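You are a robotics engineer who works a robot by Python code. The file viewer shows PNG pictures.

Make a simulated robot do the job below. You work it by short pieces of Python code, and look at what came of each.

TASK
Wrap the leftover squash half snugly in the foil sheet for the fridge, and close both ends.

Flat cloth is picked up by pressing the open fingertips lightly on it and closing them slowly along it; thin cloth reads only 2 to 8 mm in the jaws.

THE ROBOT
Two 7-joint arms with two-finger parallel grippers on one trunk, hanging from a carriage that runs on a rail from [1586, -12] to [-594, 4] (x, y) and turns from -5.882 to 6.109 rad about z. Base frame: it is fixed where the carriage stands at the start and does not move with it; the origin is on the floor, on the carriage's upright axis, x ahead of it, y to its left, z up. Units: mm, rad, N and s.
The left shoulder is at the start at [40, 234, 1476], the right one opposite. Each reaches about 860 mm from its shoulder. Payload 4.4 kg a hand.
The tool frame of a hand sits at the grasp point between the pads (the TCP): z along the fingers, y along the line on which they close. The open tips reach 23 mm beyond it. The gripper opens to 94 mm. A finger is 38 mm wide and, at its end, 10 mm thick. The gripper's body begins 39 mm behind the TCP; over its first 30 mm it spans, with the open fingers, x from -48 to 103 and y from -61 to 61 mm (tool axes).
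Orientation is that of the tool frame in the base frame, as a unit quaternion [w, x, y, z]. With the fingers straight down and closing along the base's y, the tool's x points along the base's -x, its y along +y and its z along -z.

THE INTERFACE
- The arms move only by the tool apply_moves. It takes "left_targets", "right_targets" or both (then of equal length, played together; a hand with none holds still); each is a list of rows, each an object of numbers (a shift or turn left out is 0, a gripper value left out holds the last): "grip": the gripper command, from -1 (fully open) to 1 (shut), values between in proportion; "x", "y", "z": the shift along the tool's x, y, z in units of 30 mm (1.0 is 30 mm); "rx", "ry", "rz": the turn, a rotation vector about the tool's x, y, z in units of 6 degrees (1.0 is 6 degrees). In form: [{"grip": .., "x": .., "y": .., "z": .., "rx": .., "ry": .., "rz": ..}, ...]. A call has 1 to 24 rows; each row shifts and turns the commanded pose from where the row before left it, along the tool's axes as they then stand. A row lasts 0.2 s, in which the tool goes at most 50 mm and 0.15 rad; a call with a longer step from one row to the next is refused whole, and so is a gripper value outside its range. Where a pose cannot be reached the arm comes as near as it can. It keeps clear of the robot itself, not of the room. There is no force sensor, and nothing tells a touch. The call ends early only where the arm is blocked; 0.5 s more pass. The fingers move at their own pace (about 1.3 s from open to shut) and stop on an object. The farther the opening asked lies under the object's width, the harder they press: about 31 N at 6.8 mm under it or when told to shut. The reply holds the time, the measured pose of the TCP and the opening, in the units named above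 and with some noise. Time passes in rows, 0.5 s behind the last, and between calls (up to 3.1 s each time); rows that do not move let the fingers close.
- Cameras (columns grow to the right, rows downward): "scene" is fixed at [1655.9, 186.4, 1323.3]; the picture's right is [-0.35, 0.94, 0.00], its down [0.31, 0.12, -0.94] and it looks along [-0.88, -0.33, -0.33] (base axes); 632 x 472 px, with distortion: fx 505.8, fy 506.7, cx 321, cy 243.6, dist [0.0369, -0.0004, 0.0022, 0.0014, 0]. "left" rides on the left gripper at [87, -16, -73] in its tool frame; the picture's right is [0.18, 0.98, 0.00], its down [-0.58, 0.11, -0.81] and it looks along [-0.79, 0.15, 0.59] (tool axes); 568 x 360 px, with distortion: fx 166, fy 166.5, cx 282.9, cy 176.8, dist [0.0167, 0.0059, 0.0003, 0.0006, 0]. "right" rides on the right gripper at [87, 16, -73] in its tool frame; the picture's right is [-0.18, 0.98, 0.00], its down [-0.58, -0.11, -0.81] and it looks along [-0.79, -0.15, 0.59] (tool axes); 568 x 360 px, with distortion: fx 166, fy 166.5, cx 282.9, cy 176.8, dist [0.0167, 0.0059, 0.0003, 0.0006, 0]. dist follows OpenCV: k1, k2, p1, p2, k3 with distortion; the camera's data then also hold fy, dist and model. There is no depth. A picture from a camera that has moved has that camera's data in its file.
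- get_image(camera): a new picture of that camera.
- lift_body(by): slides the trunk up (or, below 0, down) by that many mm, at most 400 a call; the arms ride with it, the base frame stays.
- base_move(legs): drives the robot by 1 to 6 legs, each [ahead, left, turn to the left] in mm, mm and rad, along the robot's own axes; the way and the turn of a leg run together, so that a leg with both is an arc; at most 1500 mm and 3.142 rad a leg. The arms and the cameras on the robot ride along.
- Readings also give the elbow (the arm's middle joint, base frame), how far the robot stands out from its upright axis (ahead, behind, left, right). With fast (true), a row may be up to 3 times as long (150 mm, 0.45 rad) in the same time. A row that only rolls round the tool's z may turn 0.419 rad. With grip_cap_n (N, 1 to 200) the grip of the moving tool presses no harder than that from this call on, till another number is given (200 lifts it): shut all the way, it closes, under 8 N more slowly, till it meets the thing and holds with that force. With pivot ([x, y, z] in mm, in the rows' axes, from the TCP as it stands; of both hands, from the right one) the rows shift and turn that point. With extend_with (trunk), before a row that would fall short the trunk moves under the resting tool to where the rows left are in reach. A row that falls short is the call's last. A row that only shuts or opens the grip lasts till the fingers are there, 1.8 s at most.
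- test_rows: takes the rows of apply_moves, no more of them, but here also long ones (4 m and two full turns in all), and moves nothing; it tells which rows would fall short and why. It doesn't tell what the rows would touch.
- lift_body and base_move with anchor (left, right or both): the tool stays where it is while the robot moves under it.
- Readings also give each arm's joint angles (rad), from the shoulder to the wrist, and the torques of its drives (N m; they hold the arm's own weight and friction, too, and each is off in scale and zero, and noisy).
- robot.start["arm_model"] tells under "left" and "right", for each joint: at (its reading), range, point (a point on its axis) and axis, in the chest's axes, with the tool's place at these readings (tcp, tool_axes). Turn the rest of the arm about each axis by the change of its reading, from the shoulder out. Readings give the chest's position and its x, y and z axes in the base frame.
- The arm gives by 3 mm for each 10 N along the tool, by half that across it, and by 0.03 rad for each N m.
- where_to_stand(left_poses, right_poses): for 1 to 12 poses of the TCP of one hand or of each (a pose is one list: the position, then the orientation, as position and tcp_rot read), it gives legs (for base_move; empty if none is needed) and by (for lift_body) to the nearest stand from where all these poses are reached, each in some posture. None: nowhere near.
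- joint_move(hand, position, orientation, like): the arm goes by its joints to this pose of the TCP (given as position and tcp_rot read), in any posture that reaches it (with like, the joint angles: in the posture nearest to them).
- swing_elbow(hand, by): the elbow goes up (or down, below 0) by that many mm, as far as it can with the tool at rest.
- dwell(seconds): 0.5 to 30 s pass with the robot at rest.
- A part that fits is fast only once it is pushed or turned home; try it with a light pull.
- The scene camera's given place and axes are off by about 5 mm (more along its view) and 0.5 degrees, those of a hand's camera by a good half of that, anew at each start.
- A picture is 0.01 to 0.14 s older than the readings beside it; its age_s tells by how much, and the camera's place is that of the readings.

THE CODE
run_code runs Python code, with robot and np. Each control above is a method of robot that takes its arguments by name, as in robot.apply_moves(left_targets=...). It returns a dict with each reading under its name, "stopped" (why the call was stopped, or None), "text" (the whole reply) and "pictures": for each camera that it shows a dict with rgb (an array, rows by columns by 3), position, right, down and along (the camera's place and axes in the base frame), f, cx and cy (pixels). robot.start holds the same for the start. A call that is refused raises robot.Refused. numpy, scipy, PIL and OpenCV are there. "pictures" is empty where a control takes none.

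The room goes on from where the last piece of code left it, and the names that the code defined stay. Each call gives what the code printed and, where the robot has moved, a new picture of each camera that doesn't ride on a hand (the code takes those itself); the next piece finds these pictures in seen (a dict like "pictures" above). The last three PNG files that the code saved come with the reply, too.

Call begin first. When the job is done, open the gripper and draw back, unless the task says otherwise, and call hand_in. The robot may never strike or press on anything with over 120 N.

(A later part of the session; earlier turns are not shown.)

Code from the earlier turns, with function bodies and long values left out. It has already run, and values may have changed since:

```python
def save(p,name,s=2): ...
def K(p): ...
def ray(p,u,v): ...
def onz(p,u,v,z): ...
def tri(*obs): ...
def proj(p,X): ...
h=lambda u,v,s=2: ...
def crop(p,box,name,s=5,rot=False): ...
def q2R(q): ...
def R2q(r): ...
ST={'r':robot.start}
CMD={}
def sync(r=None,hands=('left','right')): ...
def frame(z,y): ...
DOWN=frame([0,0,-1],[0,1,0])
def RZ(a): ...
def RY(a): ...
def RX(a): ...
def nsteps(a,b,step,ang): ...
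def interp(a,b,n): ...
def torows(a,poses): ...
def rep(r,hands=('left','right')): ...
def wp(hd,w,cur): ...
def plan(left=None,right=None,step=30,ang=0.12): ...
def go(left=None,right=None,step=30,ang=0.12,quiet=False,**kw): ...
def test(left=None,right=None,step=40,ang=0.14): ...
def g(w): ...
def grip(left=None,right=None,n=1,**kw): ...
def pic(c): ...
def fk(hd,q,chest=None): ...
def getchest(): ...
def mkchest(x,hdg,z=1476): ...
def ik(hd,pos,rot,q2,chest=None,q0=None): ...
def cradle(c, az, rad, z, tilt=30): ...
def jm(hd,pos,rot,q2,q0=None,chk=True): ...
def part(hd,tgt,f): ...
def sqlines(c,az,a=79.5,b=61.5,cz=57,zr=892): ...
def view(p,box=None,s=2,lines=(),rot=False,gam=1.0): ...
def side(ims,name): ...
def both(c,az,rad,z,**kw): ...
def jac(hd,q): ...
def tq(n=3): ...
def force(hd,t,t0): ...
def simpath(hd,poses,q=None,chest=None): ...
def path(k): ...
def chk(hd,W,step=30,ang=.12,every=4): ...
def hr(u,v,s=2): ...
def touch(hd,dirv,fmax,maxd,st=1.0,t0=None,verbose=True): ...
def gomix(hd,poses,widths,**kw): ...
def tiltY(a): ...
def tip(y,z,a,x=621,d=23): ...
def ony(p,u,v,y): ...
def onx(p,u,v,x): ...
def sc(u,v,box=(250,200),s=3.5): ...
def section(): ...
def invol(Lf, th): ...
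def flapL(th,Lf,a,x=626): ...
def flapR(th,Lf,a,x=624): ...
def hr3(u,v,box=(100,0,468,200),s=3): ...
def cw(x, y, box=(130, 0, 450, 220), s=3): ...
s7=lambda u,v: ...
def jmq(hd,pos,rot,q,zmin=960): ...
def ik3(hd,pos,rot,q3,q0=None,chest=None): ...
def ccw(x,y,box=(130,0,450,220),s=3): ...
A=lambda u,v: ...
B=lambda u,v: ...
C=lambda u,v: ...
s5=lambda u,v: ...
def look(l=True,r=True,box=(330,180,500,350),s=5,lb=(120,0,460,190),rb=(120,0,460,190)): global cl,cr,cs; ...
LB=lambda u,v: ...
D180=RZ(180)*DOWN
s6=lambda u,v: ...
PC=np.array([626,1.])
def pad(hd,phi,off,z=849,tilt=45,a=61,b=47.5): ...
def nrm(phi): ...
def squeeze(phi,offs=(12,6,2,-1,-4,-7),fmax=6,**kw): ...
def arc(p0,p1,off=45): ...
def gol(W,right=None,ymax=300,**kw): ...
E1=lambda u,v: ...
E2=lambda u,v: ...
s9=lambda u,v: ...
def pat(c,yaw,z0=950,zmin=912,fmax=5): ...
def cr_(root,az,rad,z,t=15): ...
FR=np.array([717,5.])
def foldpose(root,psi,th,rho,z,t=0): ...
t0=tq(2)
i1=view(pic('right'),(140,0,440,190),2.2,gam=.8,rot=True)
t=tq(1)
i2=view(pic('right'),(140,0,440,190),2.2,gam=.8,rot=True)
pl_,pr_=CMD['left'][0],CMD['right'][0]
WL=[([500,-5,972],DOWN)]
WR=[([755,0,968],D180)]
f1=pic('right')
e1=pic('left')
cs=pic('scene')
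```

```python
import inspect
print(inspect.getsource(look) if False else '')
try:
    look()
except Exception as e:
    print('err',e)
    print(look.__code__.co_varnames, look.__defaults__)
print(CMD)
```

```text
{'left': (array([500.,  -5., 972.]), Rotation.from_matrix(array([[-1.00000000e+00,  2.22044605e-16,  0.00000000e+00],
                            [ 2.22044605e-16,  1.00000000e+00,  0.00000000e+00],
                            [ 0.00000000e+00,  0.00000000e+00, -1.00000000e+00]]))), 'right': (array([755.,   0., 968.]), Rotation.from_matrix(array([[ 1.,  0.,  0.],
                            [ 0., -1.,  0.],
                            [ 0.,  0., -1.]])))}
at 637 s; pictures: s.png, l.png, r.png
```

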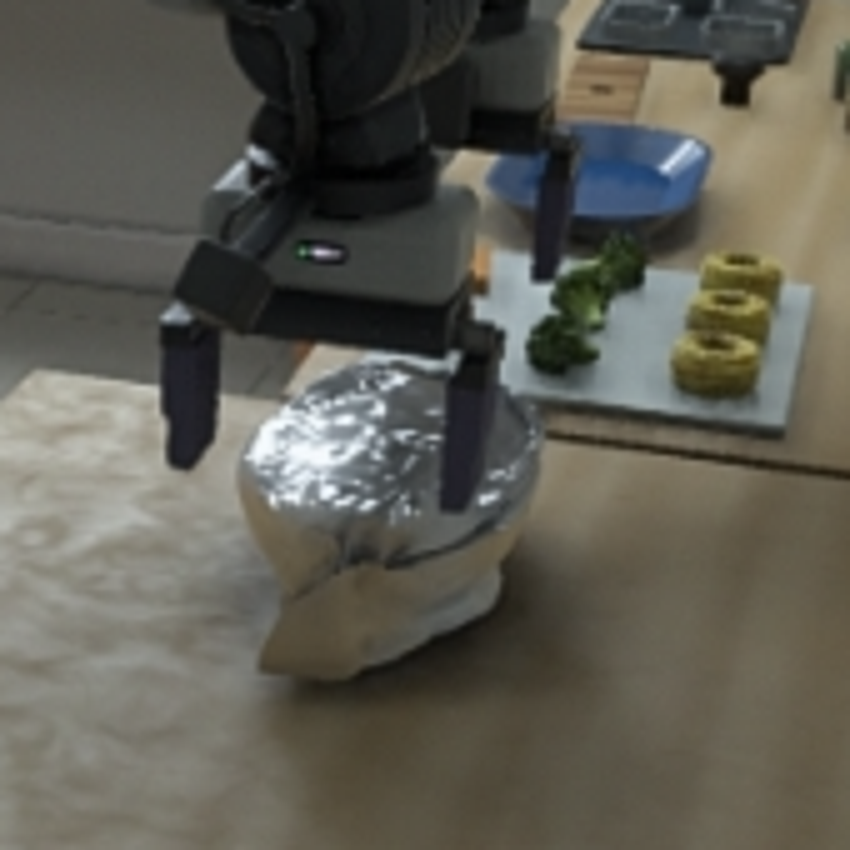

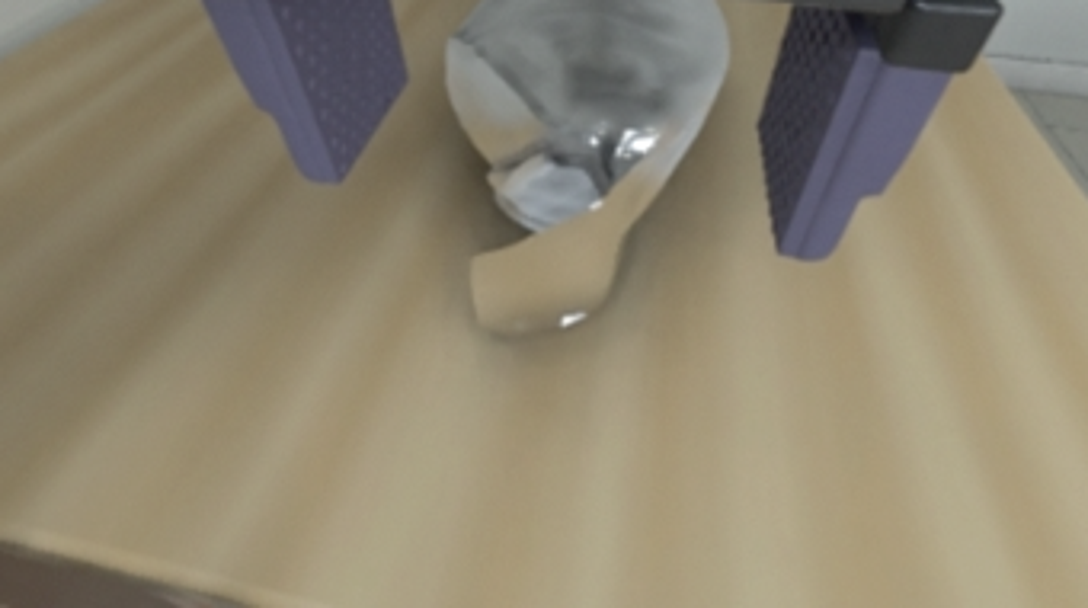

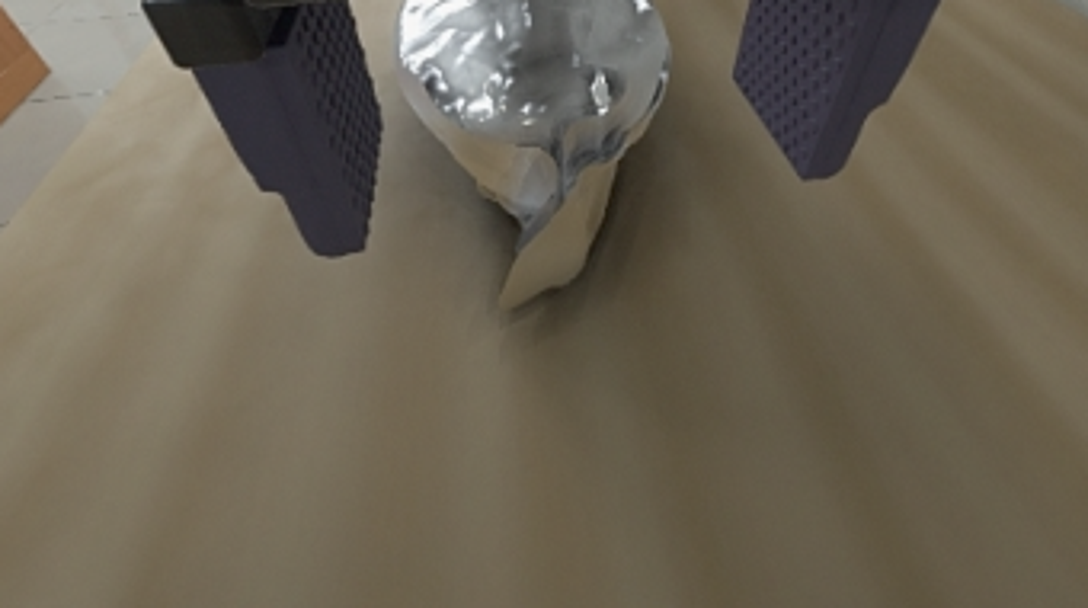

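```python
import inspect
print(PC)
print(ST['r']['text'])
for hd,phi in (('left',170),('right',350)):
    try:
        p,R=pad(hd,phi,20); print(hd,np.round(p,1),np.round(R.as_matrix(),2))
    except Exception as e: print(e)
```

```text
[626.   1.]
time_s: 636.5
left_position: [498.9, -5.0, 973.8]
left_tcp_rot: [-0.001, 0.0, 1.0, 0.001]
left_grip_width: 93.5
left_joint angles: [-0.288, 0.03, -0.855, 1.962, -0.197, -1.745, 0.728]
left_joint torques: [-0.76, -5.72, 0.24, 9.71, -0.13, -0.06, 0.45]
left_elbow: [259.9, 215.3, 1110.0]
right_position: [757.4, -0.3, 966.6]
right_tcp_rot: [0.005, 1.0, -0.002, -0.002]
right_grip_width: 94.1
right_joint angles: [0.874, 0.3, -1.611, 1.464, 0.916, -1.295, -1.784]
right_joint torques: [16.68, 0.29, 5.65, 6.12, -0.36, -0.27, -0.03]
right_elbow: [667.4, -292.0, 1238.1]
left joints allow a turn about the tool's z of: [5.411, -0.698]
right joints allow a turn about the tool's z of: [5.236, -1.396]
trunk travel left (down, up): [-612.0, 158.0]
robot x, y, heading: [323.6, 0.6, 0.082]
stands out: [548.0, 121.0, 307.0, 383.0]
chest position: [324.1, -1.6, 1475.9]
chest axes: [[0.9971, 0.076, 0.0], [-0.076, 0.9971, 0.0], [0.0, 0.0, 1.0]]
left [520.   15.5 865.3] [[-0.17 -0.7   0.7 ]
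 [-0.98  0.12 -0.12]
 [ 0.   -0.71 -0.71]]
right [732.  -13.5 865.3] [[-0.17 -0.7  -0.7 ]
 [-0.98  0.12  0.12]
 [ 0.    0.71 -0.71]]
at 637 s; pictures: none, as the robot has not moved
```

```python
Rv=RZ(-45)*RY(15)*D180
W=[([790,-40,970],RZ(-25)*D180),([805,-75,930],Rv),([805,-75,890],Rv)]
print(test(right=W))
```

```text
right every row is in reach
None
at 637 s; pictures: scene
```

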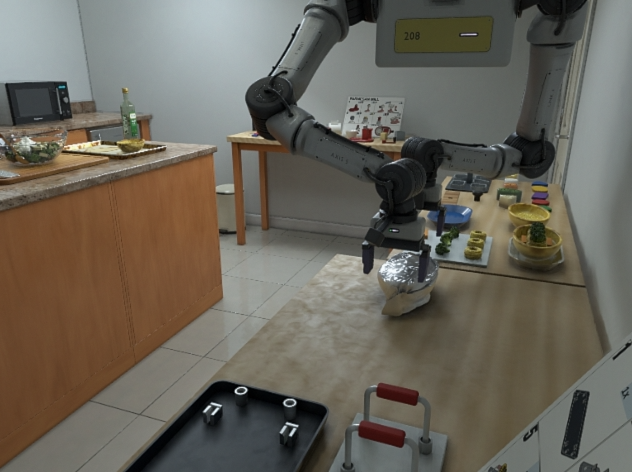

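```python
go(right=W,step=20)
look(l=False,rb=(170,0,400,170))
```

```text
right [807.  -75.8 889.5] err [ 2.  -0.8 -0.5] aerr 0.5 w 94.1 q [ 0.73  0.32 -1.36  1.04  1.19 -1.12 -1.62] elb [ 635. -307. 1209.]
at 639 s; pictures: scene, s.png, r.png
```

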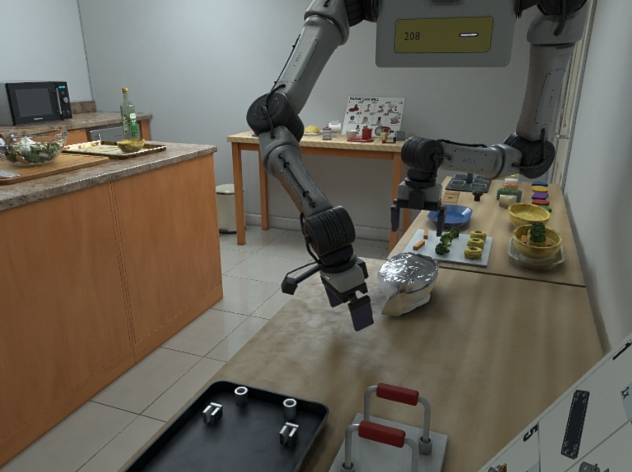

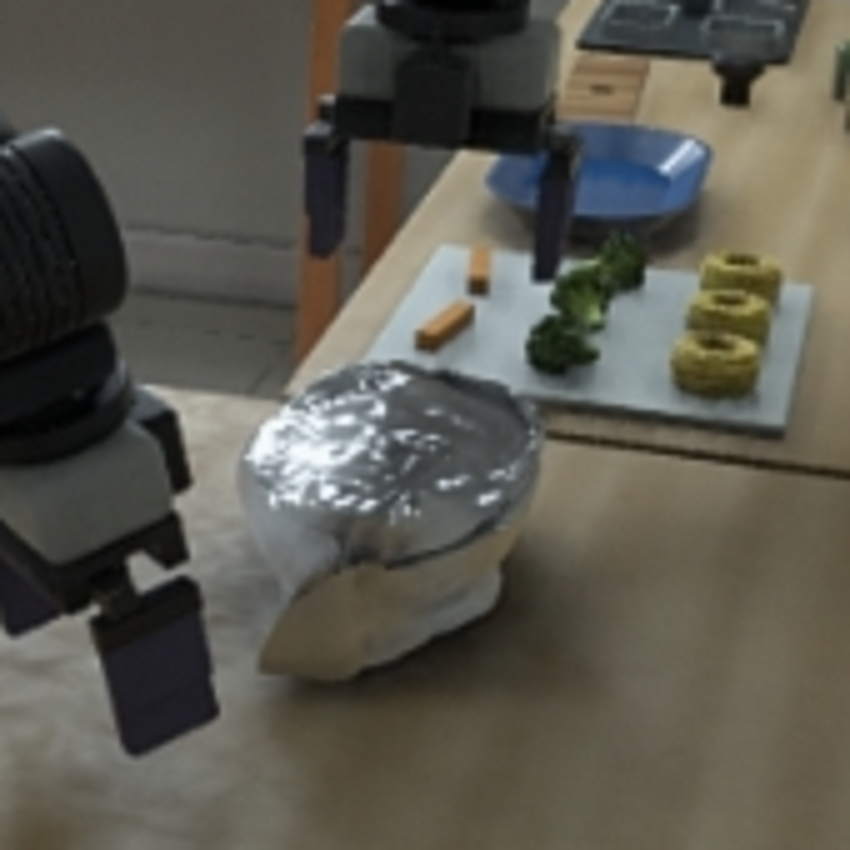

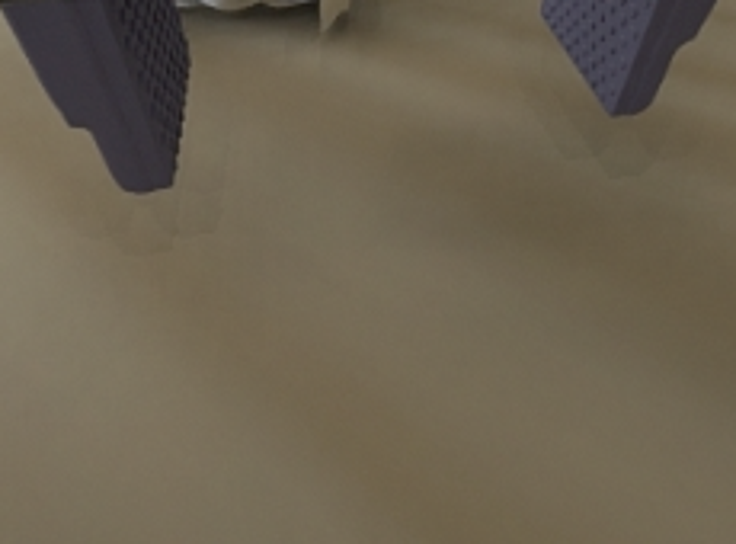

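```python
p=pic('right')
from PIL import Image
im=Image.fromarray(p['rgb']).resize((568*2,360*2),Image.BICUBIC); im.save('r.png')
print(np.round(p['position']),np.round(p['along'],2),np.round(p['down'],2))
```

```text
[ 868. -160.  937.] [-0.55  0.76 -0.36] [-0.16  0.33  0.93]
at 639 s; pictures: r.png
```

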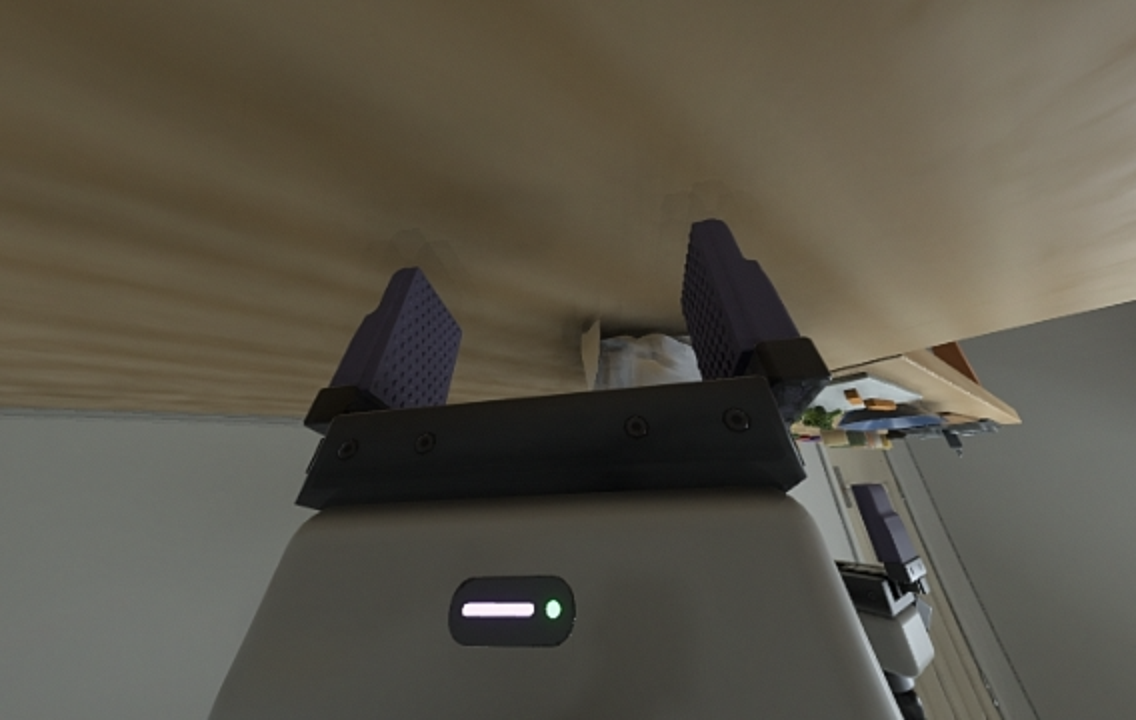

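```python
Rv=RZ(-45)*RY(35)*D180
W=[([795,-65,900],Rv)]
test(right=W)
go(right=W,step=20)
look(l=False,rb=(170,40,400,210))
```

```text
right every row is in reach
right [796.8 -65.9 899.2] err [ 1.8 -0.9 -0.8] aerr 0.7 w 94.1 q [ 0.7   0.28 -1.22  0.86  1.51 -1.25 -1.93] elb [ 634. -288. 1200.]
at 640 s; pictures: scene, s.png, r.png
```

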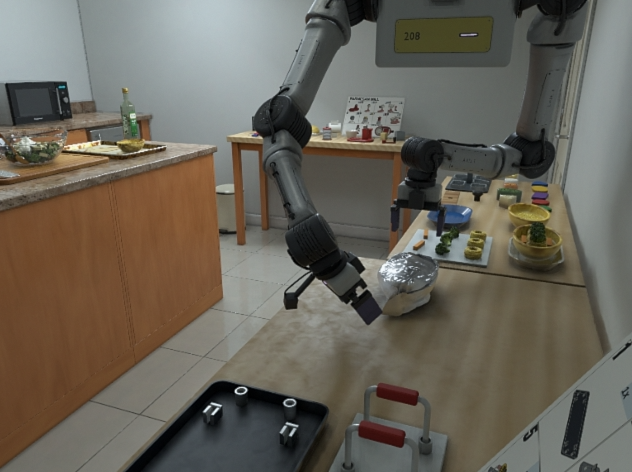

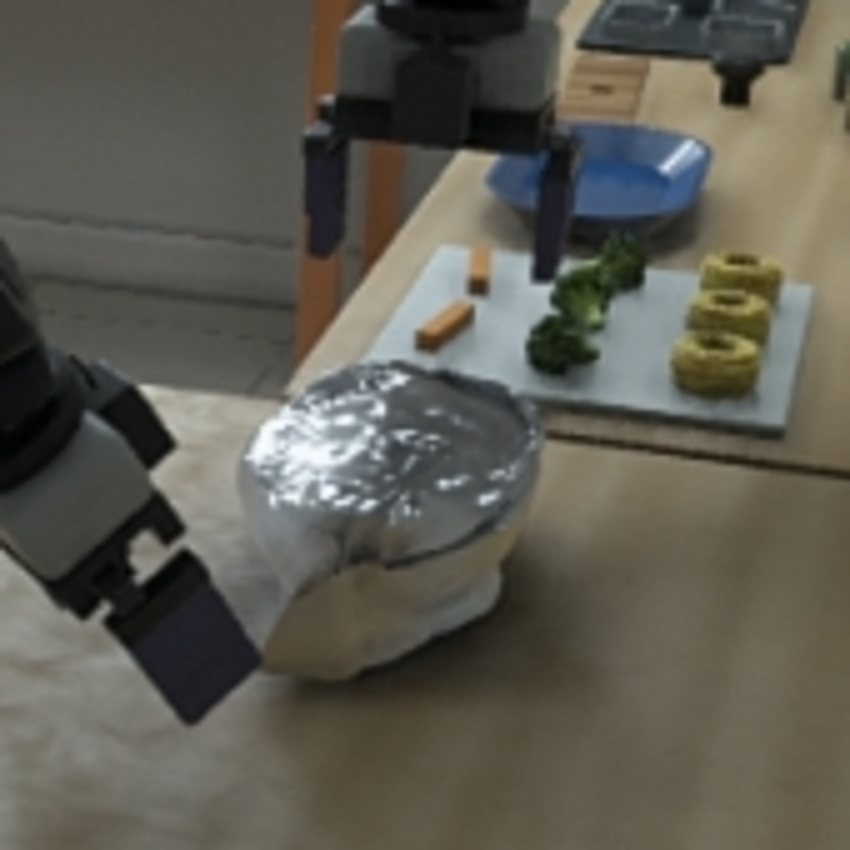

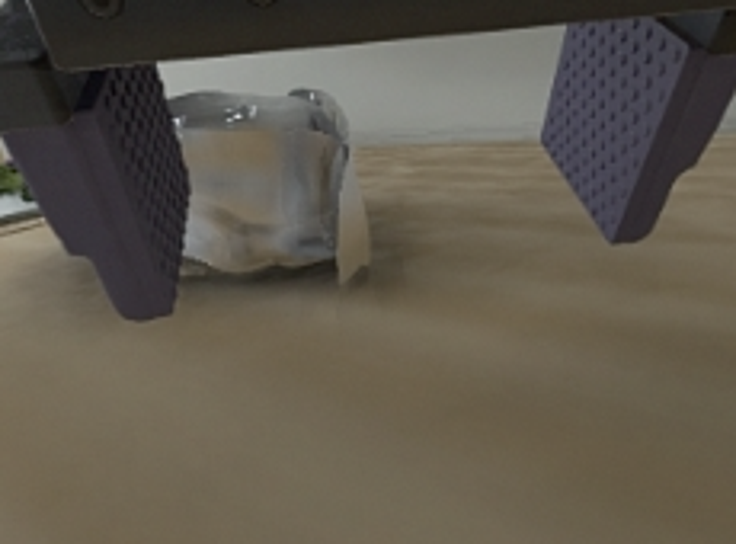

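```python
go(right=[([805,-80,950],RZ(-40)*RY(15)*D180),([790,-120,1000],RZ(-30)*D180)],step=20)
Lv=RZ(-70)*RY(-30)*DOWN
WL=[([495,30,972],RZ(-35)*RY(-10)*DOWN),([490,80,950],Lv),([490,85,905],Lv)]
print(chk('left',WL))
```

```text
right [ 791.2 -119.9  999.6] err [ 1.2  0.1 -0.4] aerr 0.8 w 94.1 q [ 0.86  0.58 -1.47  1.62  0.96 -1.32 -1.46] elb [ 648. -396. 1263.]
left n 14 max elb y 442.0 max wrist y 161.0 min margin [0.88 0.47 1.41 0.4  2.6  0.29 2.34] end [-0.07  0.64 -1.15  1.93  0.26 -0.8  -0.15] [ 321.  434. 1157.]
None
at 642 s; pictures: scene
```

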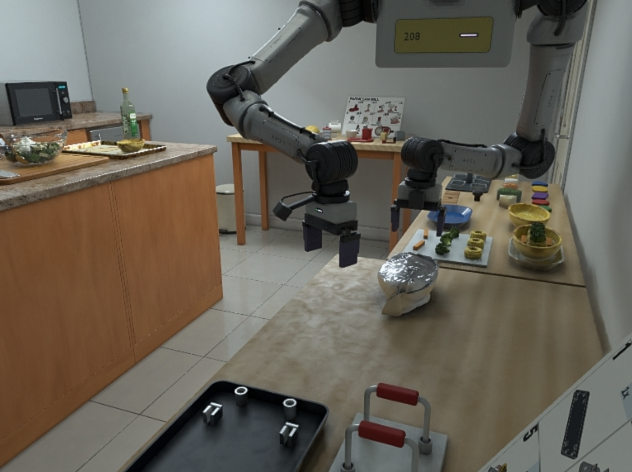

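```python
for pos,yaw,t in (([490,45,930],-45,-20),([495,40,930],-60,-15),([500,30,945],-75,-10),([480,50,915],-45,-30),([500,40,930],-70,-20),([490,60,900],-60,-10)):
    Lv=RZ(yaw)*RY(t)*DOWN
    print(pos,yaw,t); chk('left',[(pos,Lv)])
```

```text
[490, 45, 930] -45 -20
left n 8 max elb y 362.0 max wrist y 84.0 min margin [0.87 0.48 1.5  0.51 2.68 0.32 2.33] end [-0.19  0.43 -1.06  2.   -0.05 -1.19  0.27] [ 285.  362. 1126.]
[495, 40, 930] -60 -15
left n 9 max elb y 361.0 max wrist y 76.0 min margin [0.88 0.48 1.45 0.53 2.7  0.3  2.35] end [-0.09  0.42 -1.11  1.98  0.09 -1.3   0.03] [ 317.  361. 1121.]
[500, 30, 945] -75 -10
left n 11 max elb y 351.0 max wrist y 57.0 min margin [0.89 0.47 1.39 0.52 2.68 0.28 2.35] end [ 0.01  0.39 -1.18  1.99  0.18 -1.46 -0.17] [ 351.  351. 1117.]
[480, 50, 915] -45 -30
left n 8 max elb y 385.0 max wrist y 107.0 min margin [0.87 0.49 1.48 0.52 2.68 0.35 2.32] end [-0.23  0.5  -1.09  1.96 -0.16 -0.91  0.36] [ 270.  385. 1138.]
[500, 40, 930] -70 -20
left n 11 max elb y 381.0 max wrist y 92.0 min margin [0.88 0.48 1.41 0.52 2.67 0.31 2.34] end [-0.04  0.48 -1.15  1.98  0.19 -1.18 -0.11] [ 334.  381. 1128.]
[490, 60, 900] -60 -10
left n 9 max elb y 363.0 max wrist y 84.0 min margin [0.88 0.48 1.46 0.56 2.7  0.3  2.35] end [-0.09  0.43 -1.1   1.9   0.1  -1.3   0.01] [ 316.  363. 1122.]
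at 642 s; pictures: none, as the robot has not moved
```

```python
for pos,yaw,t in (([545,-10,950],-30,0),([550,-20,950],-45,0),([540,-20,950],-70,0),([560,0,955],0,0),([520,-20,945],-80,0)):
    Lv=RZ(yaw)*RY(t)*DOWN
    print(pos,yaw,t); chk('left',[(pos,Lv)])
```

```text
[545, -10, 950] -30 0
left n 5 max elb y 240.0 max wrist y -6.0 min margin [0.91 0.44 1.62 0.58 2.7  0.27 2.35] end [-0.08  0.08 -0.95  1.82 -0.01 -1.71  0.35] [ 335.  240. 1099.]
[550, -20, 950] -45 0
left n 7 max elb y 246.0 max wrist y -7.0 min margin [0.91 0.44 1.54 0.58 2.7  0.26 2.35] end [-0.    0.1  -1.02  1.79  0.05 -1.71  0.17] [ 360.  246. 1099.]
[540, -20, 950] -70 0
left n 11 max elb y 269.0 max wrist y -6.0 min margin [0.9  0.45 1.41 0.57 2.7  0.26 2.35] end [ 0.09  0.16 -1.16  1.81  0.14 -1.69 -0.12] [ 388.  269. 1102.]
[560, 0, 955] 0 0
left n 3 max elb y 213.0 max wrist y 0.0 min margin [0.91 0.39 1.74 0.6  2.69 0.27 2.29] end [-0.16 -0.01 -0.78  1.83 -0.12 -1.71  0.68] [ 308.  207. 1101.]
[520, -20, 945] -80 0
left n 12 max elb y 280.0 max wrist y -6.0 min margin [0.9  0.45 1.33 0.57 2.7  0.26 2.35] end [ 0.1   0.19 -1.23  1.82  0.16 -1.68 -0.22] [ 389.  280. 1104.]
at 642 s; pictures: none, as the robot has not moved
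```

```python
gol([([555,-5,952],DOWN)],step=20)
a=pic('left')
gol([([520,-20,948],RZ(-80)*DOWN)],step=20)
b=pic('left')
from PIL import Image
def rotcrop(p,box,s):
    im=Image.fromarray(p['rgb']).crop(box).rotate(180)
    return im.resize((im.width*s,im.height*s),Image.BICUBIC)
rotcrop(a,(170,0,400,190),4).save('l.png'); rotcrop(b,(170,0,400,190),4).save('r.png')
```

```text
left [554.2  -6.1 952.7] err [-0.8 -1.1  0.7] aerr 0.3 w 93.5 q [-0.18 -0.01 -0.78  1.82 -0.13 -1.7   0.68] elb [ 303.  206. 1103.]
left [519.7 -20.8 950.6] err [-0.3 -0.8  2.6] aerr 0.2 w 93.5 q [ 0.1   0.19 -1.23  1.83  0.16 -1.69 -0.22] elb [ 390.  278. 1103.]
at 646 s; pictures: scene, l.png, r.png
```

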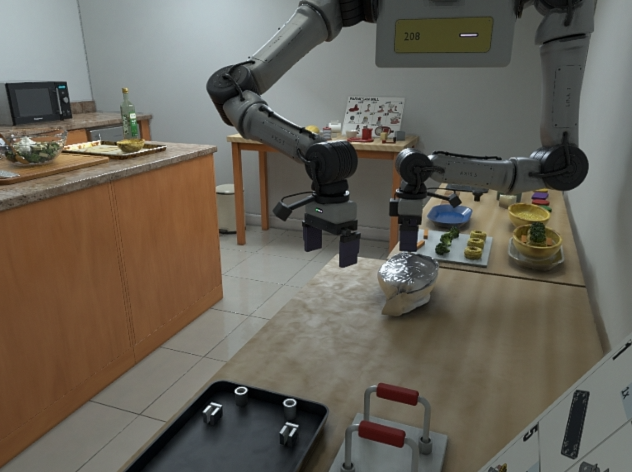

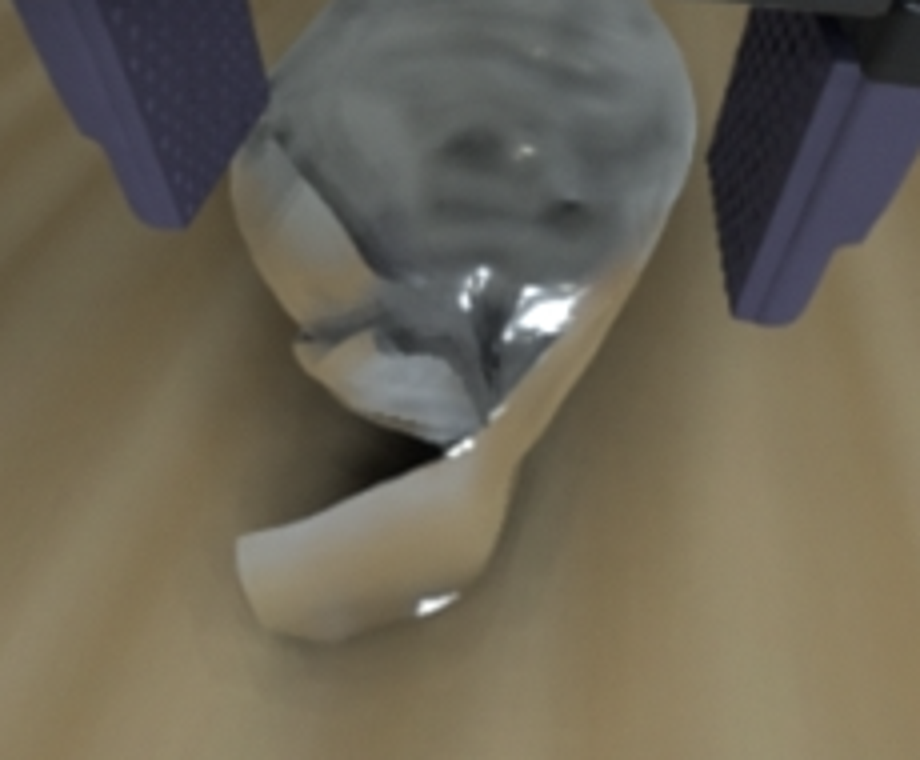

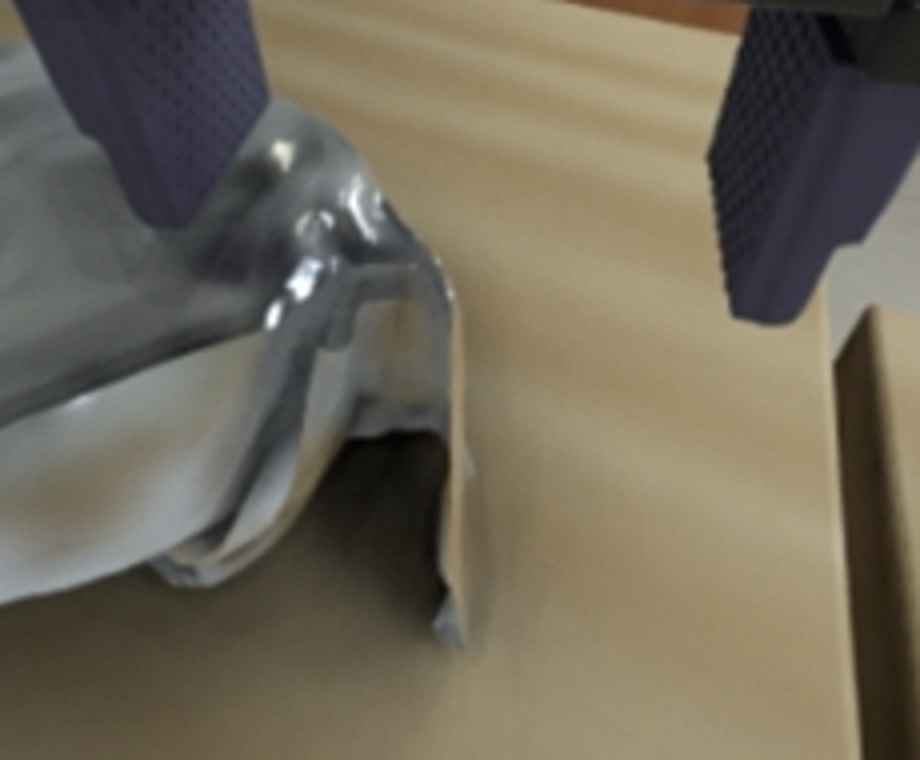

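```python
def oc(x,y,box=(170,0,400,190),s=4): return (box[2]-x/s-0.5,box[3]-y/s-0.5)
def T(pa,pb):
    return tri((a,*oc(*pa)),(b,*oc(*pb)))
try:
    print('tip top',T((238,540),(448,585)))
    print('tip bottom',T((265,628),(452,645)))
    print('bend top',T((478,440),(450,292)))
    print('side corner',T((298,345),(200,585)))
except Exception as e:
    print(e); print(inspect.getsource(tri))
for z in (845,860,880):
    print(z,[np.round(onz(b,*oc(*q),z)) for q in ((452,645),(450,400),(345,438),(440,435),(200,585))])
```

```text
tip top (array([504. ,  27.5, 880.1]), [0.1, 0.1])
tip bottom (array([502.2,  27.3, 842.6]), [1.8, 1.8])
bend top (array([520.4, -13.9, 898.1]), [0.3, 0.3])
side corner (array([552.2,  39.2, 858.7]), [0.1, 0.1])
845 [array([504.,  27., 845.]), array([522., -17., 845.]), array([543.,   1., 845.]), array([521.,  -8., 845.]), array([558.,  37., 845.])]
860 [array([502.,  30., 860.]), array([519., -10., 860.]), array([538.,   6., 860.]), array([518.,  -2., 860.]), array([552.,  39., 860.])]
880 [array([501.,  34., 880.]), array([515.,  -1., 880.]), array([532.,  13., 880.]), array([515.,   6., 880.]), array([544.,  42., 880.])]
at 646 s; pictures: none, as the robot has not moved
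```

```python
gol([([500,5,960],RY(-10)*DOWN)],right=[([720,-10,960],D180)],step=20)
c=pic('right')
go(right=[([735,15,950],RZ(-70)*D180)],step=20)
d=pic('right')
rotcrop(c,(170,0,400,190),4).save('l.png'); rotcrop(d,(170,0,400,190),4).save('r.png')
```

```text
left [499.6   4.1 962. ] err [-0.4 -0.9  2. ] aerr 0.2 w 93.5 q [-0.33  0.1  -0.89  1.97 -0.32 -1.57  0.78] elb [ 244.  237. 1116.]
right [721.4 -12.  960.3] err [ 1.4 -2.   0.3] aerr 0.6 w 94.1 q [ 0.83  0.35 -1.63  1.58  0.86 -1.31 -1.71] elb [ 655. -311. 1233.]
right [737.3  14.3 949.4] err [ 2.3 -0.7 -0.6] aerr 1.0 w 94.1 q [ 0.65  0.25 -1.35  1.45  0.7  -1.43 -0.68] elb [ 613. -278. 1184.]
at 652 s; pictures: scene, l.png, r.png
```

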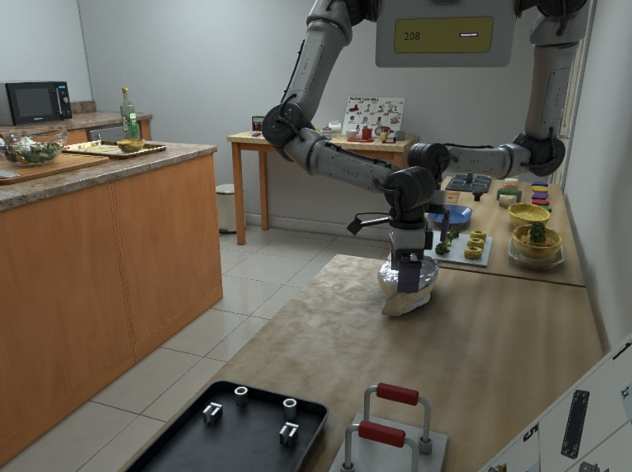

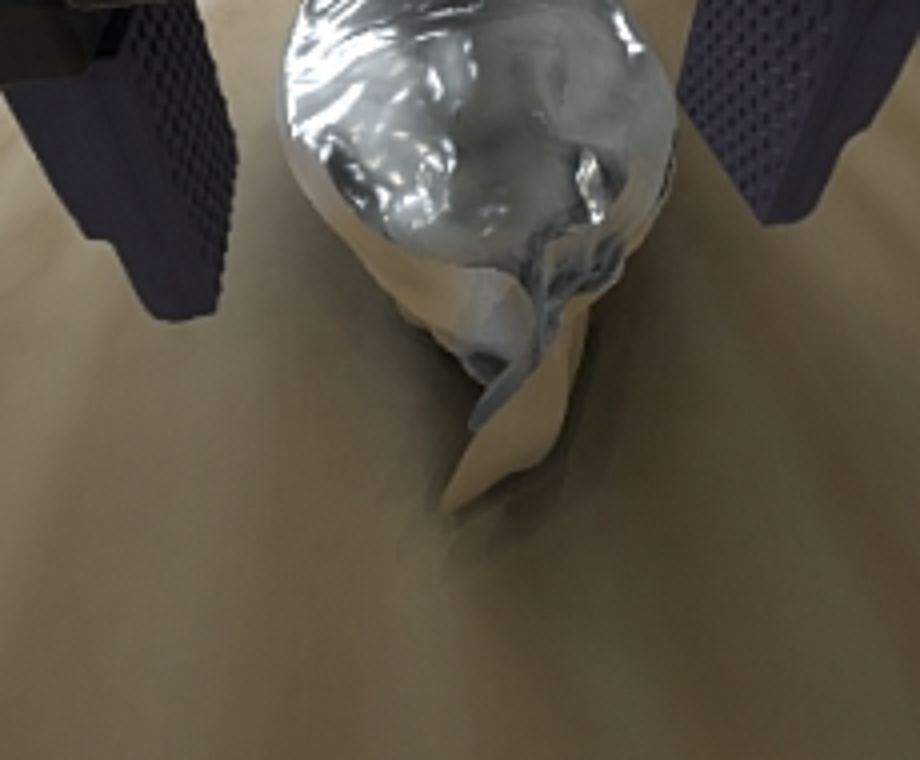

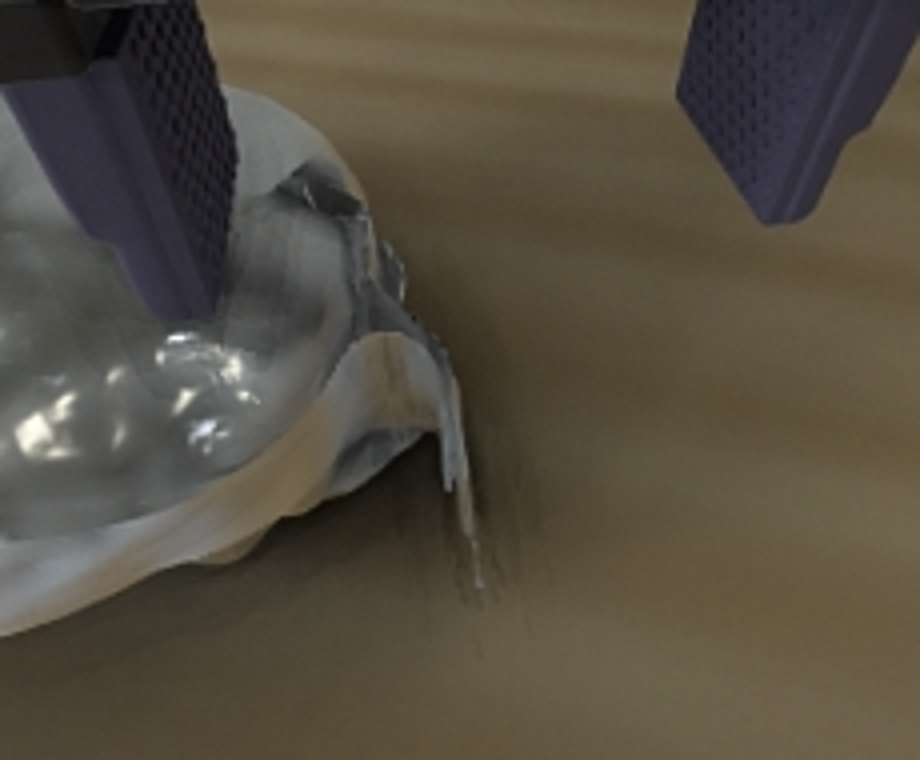

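```python
def T2(pa,pb): return tri((c,*oc(*pa)),(d,*oc(*pb)))
print('tip',T2((445,510),(480,585)))
print('mid top',T2((472,428),(450,490)))
print('bend top',T2((535,330),(435,350)))
for z in (845,860,880,900):
    print(z,[np.round(onz(d,*oc(*q),z)) for q in ((480,585),(440,432),(340,495),(230,560),(385,335))])
def padL(xin,y,z=870,t=20,yaw=0):
    Rm=RZ(yaw)*RY(-t)*DOWN   # inner lower corner = tool (-19,0,23)
    off=Rm.apply([-19,0,23]); return (np.array([xin-off[0],y-off[1],z]),Rm)
def padR(xin,y,z=870,t=20,yaw=0):
    Rm=RZ(yaw)*RY(t)*D180
    off=Rm.apply([-19,0,23]); return (np.array([xin-off[0],y-off[1],z]),Rm)
print(padL(495,12),padR(765,0))
WL=[padL(490,12,930),padL(490,12,872),padL(540,15,872)]
WR=[padR(775,5,940),padR(775,5,872),padR(715,-20,872)]
chk('left',WL); chk('right',WR); test(left=WL,right=WR)
```

```text
tip (array([743.8, -22.5, 843.1]), [2.0, 2.0])
mid top (array([736.2, -13.9, 865.4]), [1.8, 1.8])
bend top (array([730.8,   1.5, 892.3]), [2.2, 2.2])
845 [array([745., -25., 845.]), array([731.,   4., 845.]), array([710., -13., 845.]), array([690., -29., 845.]), array([710.,  27., 845.])]
860 [array([746., -29., 860.]), array([732.,  -2., 860.]), array([713., -18., 860.]), array([695., -32., 860.]), array([714.,  19., 860.])]
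880 [array([746., -34., 880.]), array([735., -11., 880.]), array([718., -25., 880.]), array([702., -37., 880.]), array([718.,   8., 880.])]
900 [array([747., -39., 900.]), array([737., -19., 900.]), array([723., -31., 900.]), array([709., -42., 900.]), array([723.,  -3., 900.])]
(array([469.27937691,  12.        , 870.        ]), Rotation.from_matrix(array([[-0.93969262,  0.        ,  0.34202014],
                            [ 0.        ,  1.        ,  0.        ],
                            [-0.34202014,  0.        , -0.93969262]]))) (array([ 7.90720623e+02, -2.32682892e-15,  8.70000000e+02]), Rotation.from_matrix(array([[ 9.39692621e-01, -1.15079156e-16, -3.42020143e-01],
                            [-1.22464680e-16, -1.00000000e+00,  0.00000000e+00],
                            [-3.42020143e-01,  4.18853874e-17, -9.39692621e-01]])))
left n 6 max elb y 267.0 max wrist y 15.0 min margin [0.74 0.54 1.61 0.56 2.35 0.57 2.  ] end [-0.28  0.14 -0.91  1.68 -0.43 -1.18  0.94] [ 256.  257. 1110.]
right n 17 max elb y -149.0 max wrist y 11.0 min margin [1.82 0.31 1.08 0.41 1.61 0.61 0.48] end [ 0.73  0.17 -1.49  0.97  1.18 -1.28 -2.23] [ 633. -245. 1196.]
left every row is in reach
right every row is in reach
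at 652 s; pictures: scene
```

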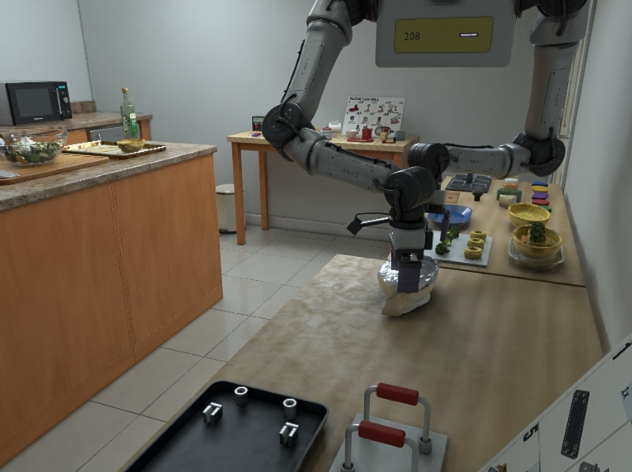

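```python
gol([padL(490,12,945)],right=[([780,5,960],RZ(-20)*RY(10)*D180)],step=20)
grip(left=0,right=0)
gol([padL(490,12,920),padL(490,12,873)],right=[padR(765,-8,930),padR(765,-8,873)],step=12)
look(lb=(170,0,400,190),rb=(170,0,400,190))
```

```text
left [464.6  10.7 947.1] err [ 0.3 -1.3  2.1] aerr 0.2 w 93.5 q [-0.42  0.18 -0.97  1.97 -0.52 -1.36  0.91] elb [ 208.  264. 1129.]
right [782.1   3.3 960.1] err [ 2.1 -1.7  0.1] aerr 0.6 w 94.1 q [ 0.82  0.25 -1.44  1.26  1.07 -1.33 -1.7 ] elb [ 657. -274. 1224.]
left [464.7  10.6 947.1] err [ 0.4 -1.4  2.1] aerr 0.2 w 0.0 q [-0.42  0.18 -0.97  1.97 -0.52 -1.36  0.91] elb [ 208.  264. 1129.]
right [782.1   3.7 960.4] err [ 2.1 -1.3  0.4] aerr 0.6 w 0.0 q [ 0.82  0.25 -1.44  1.26  1.07 -1.33 -1.7 ] elb [ 659. -272. 1223.]
left [464.6  11.1 874.2] err [ 0.3 -0.9  1.2] aerr 0.2 w 0.0 q [-0.38  0.17 -0.95  1.73 -0.51 -1.17  1.  ] elb [ 223.  264. 1122.]
right [792.3  -8.8 872.1] err [ 1.6 -0.8 -0.9] aerr 0.5 w 0.0 q [ 0.78  0.   -1.45  0.61  1.24 -1.27 -2.44] elb [ 647. -186. 1213.]
at 658 s; pictures: scene, s.png, l.png, r.png
```

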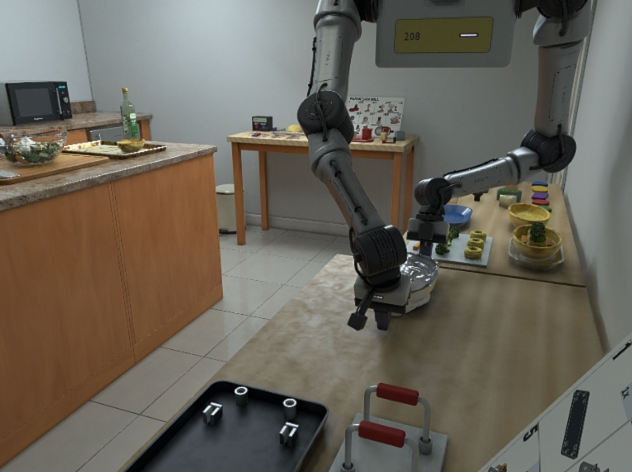

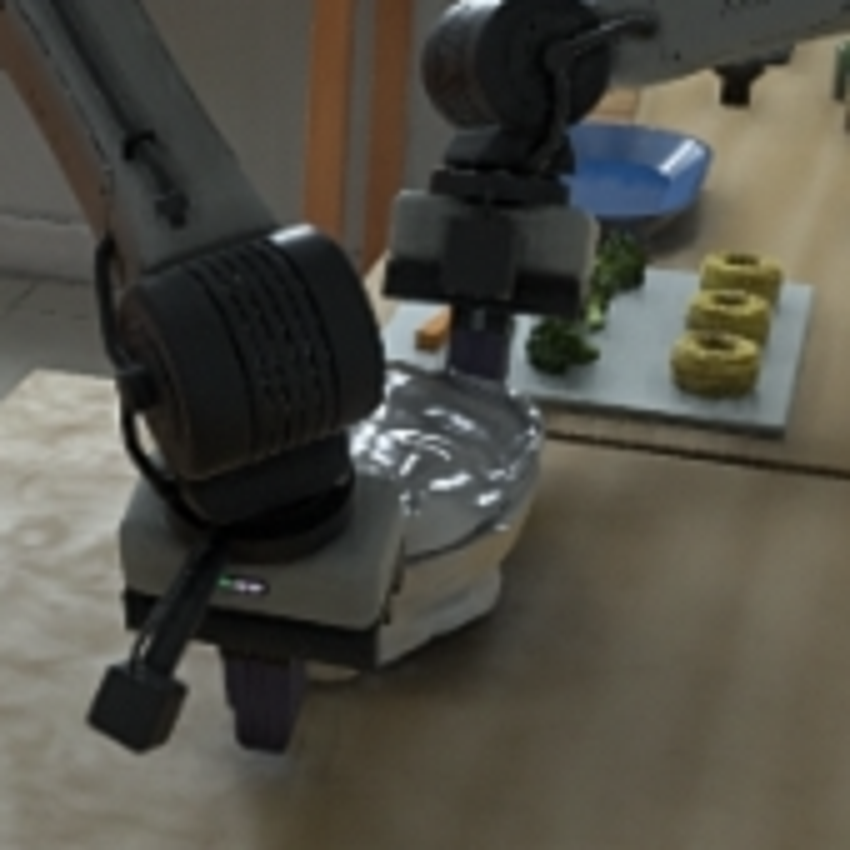

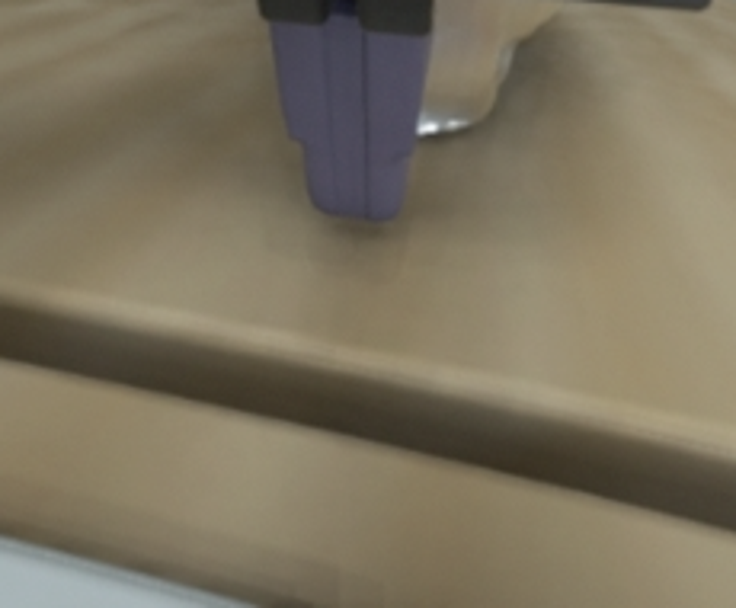

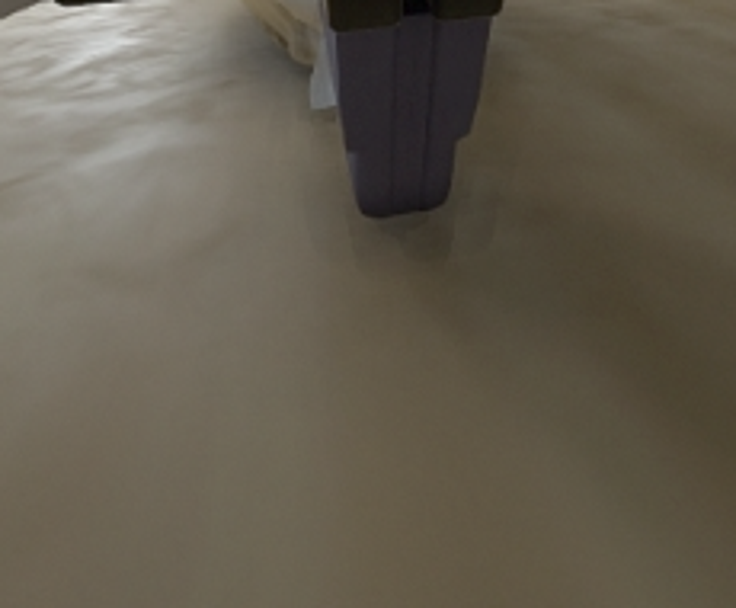

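```python
gol([padL(496,14,871,t=15)],right=[padR(756,-10,871,t=15)],step=5,quiet=True)
gol([padL(499,14,871,t=15)],right=[padR(753,-10,871,t=15)],step=5,quiet=True)
t0=tq(3)
for (xl,yl),(xr,yr) in zip(((508,14),(516,15),(523,16),(529,17),(534,18),(538,19)),((744,-13),(736,-15),(729,-17),(723,-19),(718,-20),(714,-21))):
    gol([padL(xl,yl,871,t=15)],right=[padR(xr,yr,871,t=15)],step=4,quiet=True); t=tq(2)
    fl,fr=force('left',t,t0),force('right',t,t0); print(xl,xr,fl,fr)
    if min(abs(fl[0]),abs(fr[0]))>5 or max(abs(fl[0]),abs(fr[0]))>9: break
look(lb=(170,0,400,190),rb=(170,0,400,190))
```

```text
508 744 [-0.5  0.1  0.3] [-0.4  0.6 -0. ]
516 736 [-0.7  0.1  0.2] [-0.3  0.4  0.2]
523 729 [-1.1  0.1  0.1] [ 0.1  0.4 -0.3]
529 723 [-1.4  0.3  0.1] [0.6 0.6 0.1]
534 718 [-1.6  0.4  0.2] [0.5 0.3 0.5]
538 714 [-1.8  0.2  0.6] [0.1 1.  1.2]
at 672 s; pictures: scene, s.png, l.png, r.png
```

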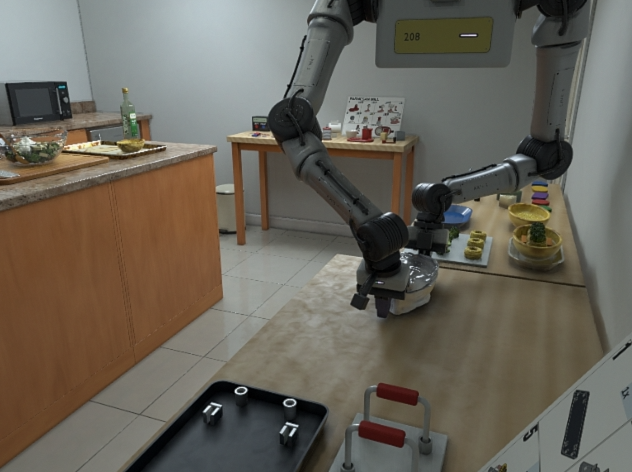

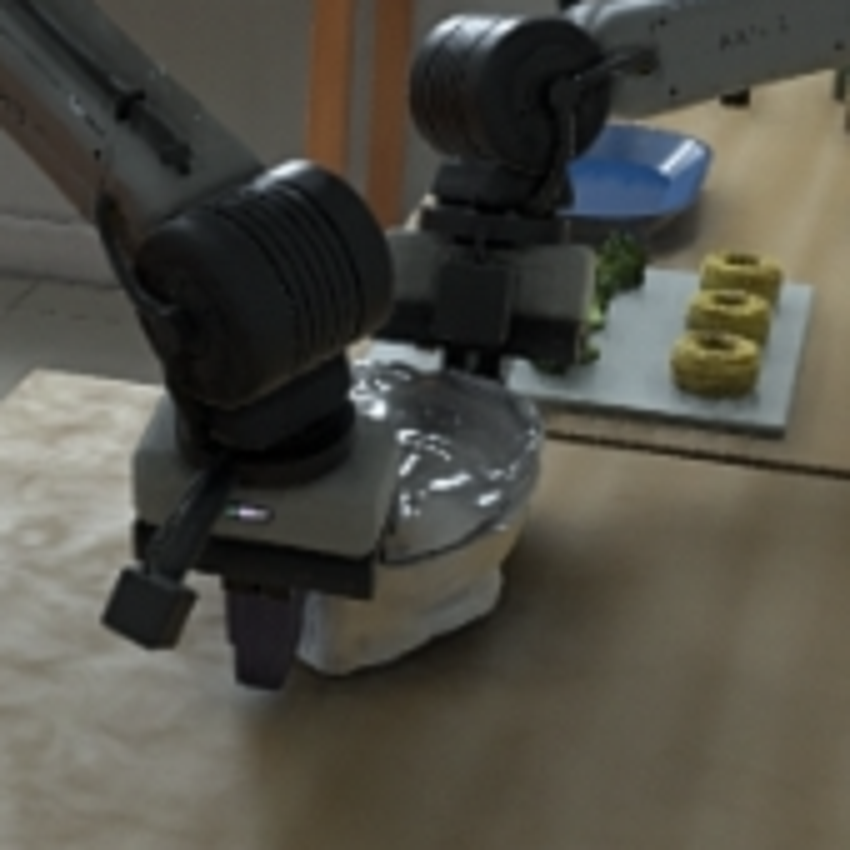

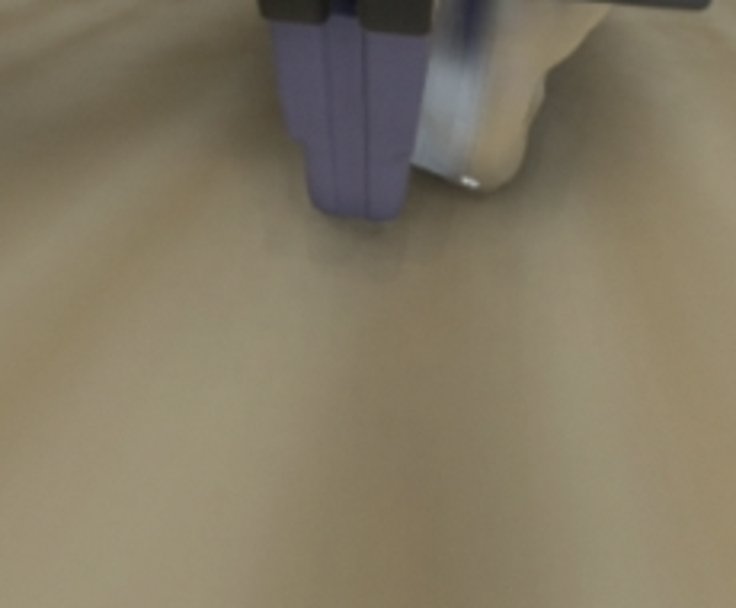

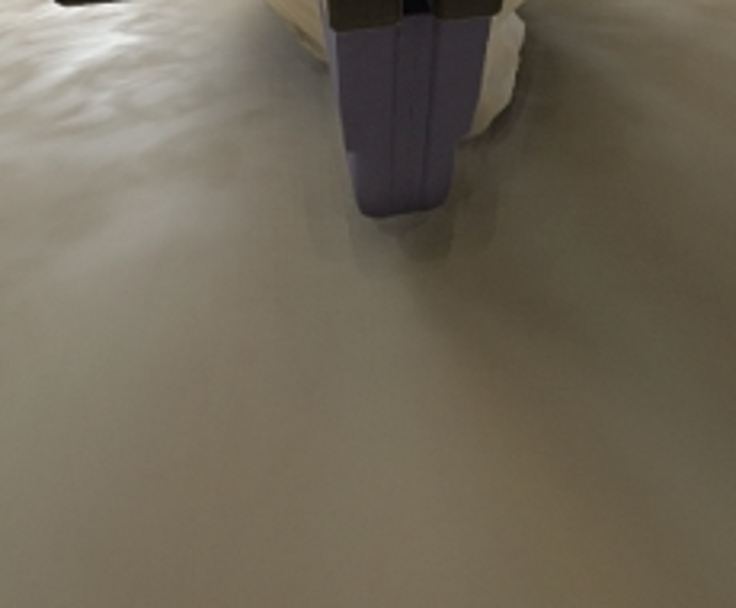

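```python
for (xl,yl),(xr,yr) in zip(((542,18),(546,17),(550,16),(553,15)),((710,-20),(706,-19),(702,-18),(699,-17))):
    gol([padL(xl,yl,871,t=15)],right=[padR(xr,yr,871,t=15)],step=4,quiet=True); t=tq(2)
    fl,fr=force('left',t,t0),force('right',t,t0); print(xl,xr,fl,fr)
    if min(abs(fl[0]),abs(fr[0]))>4.5 or max(abs(fl[0]),abs(fr[0]))>8: break
look(lb=(170,0,400,190),rb=(170,0,400,190))
```

```text
542 710 [-2.3  0.3  0.4] [0.5 0.8 0.6]
546 706 [-2.9  0.4  0.4] [0.7 0.6 1.4]
550 702 [-3.3  0.2  0.4] [1.4 0.2 0.7]
553 699 [-5.6  0.7  0.2] [3.3 0.8 0.8]
at 679 s; pictures: scene, s.png, l.png, r.png
```

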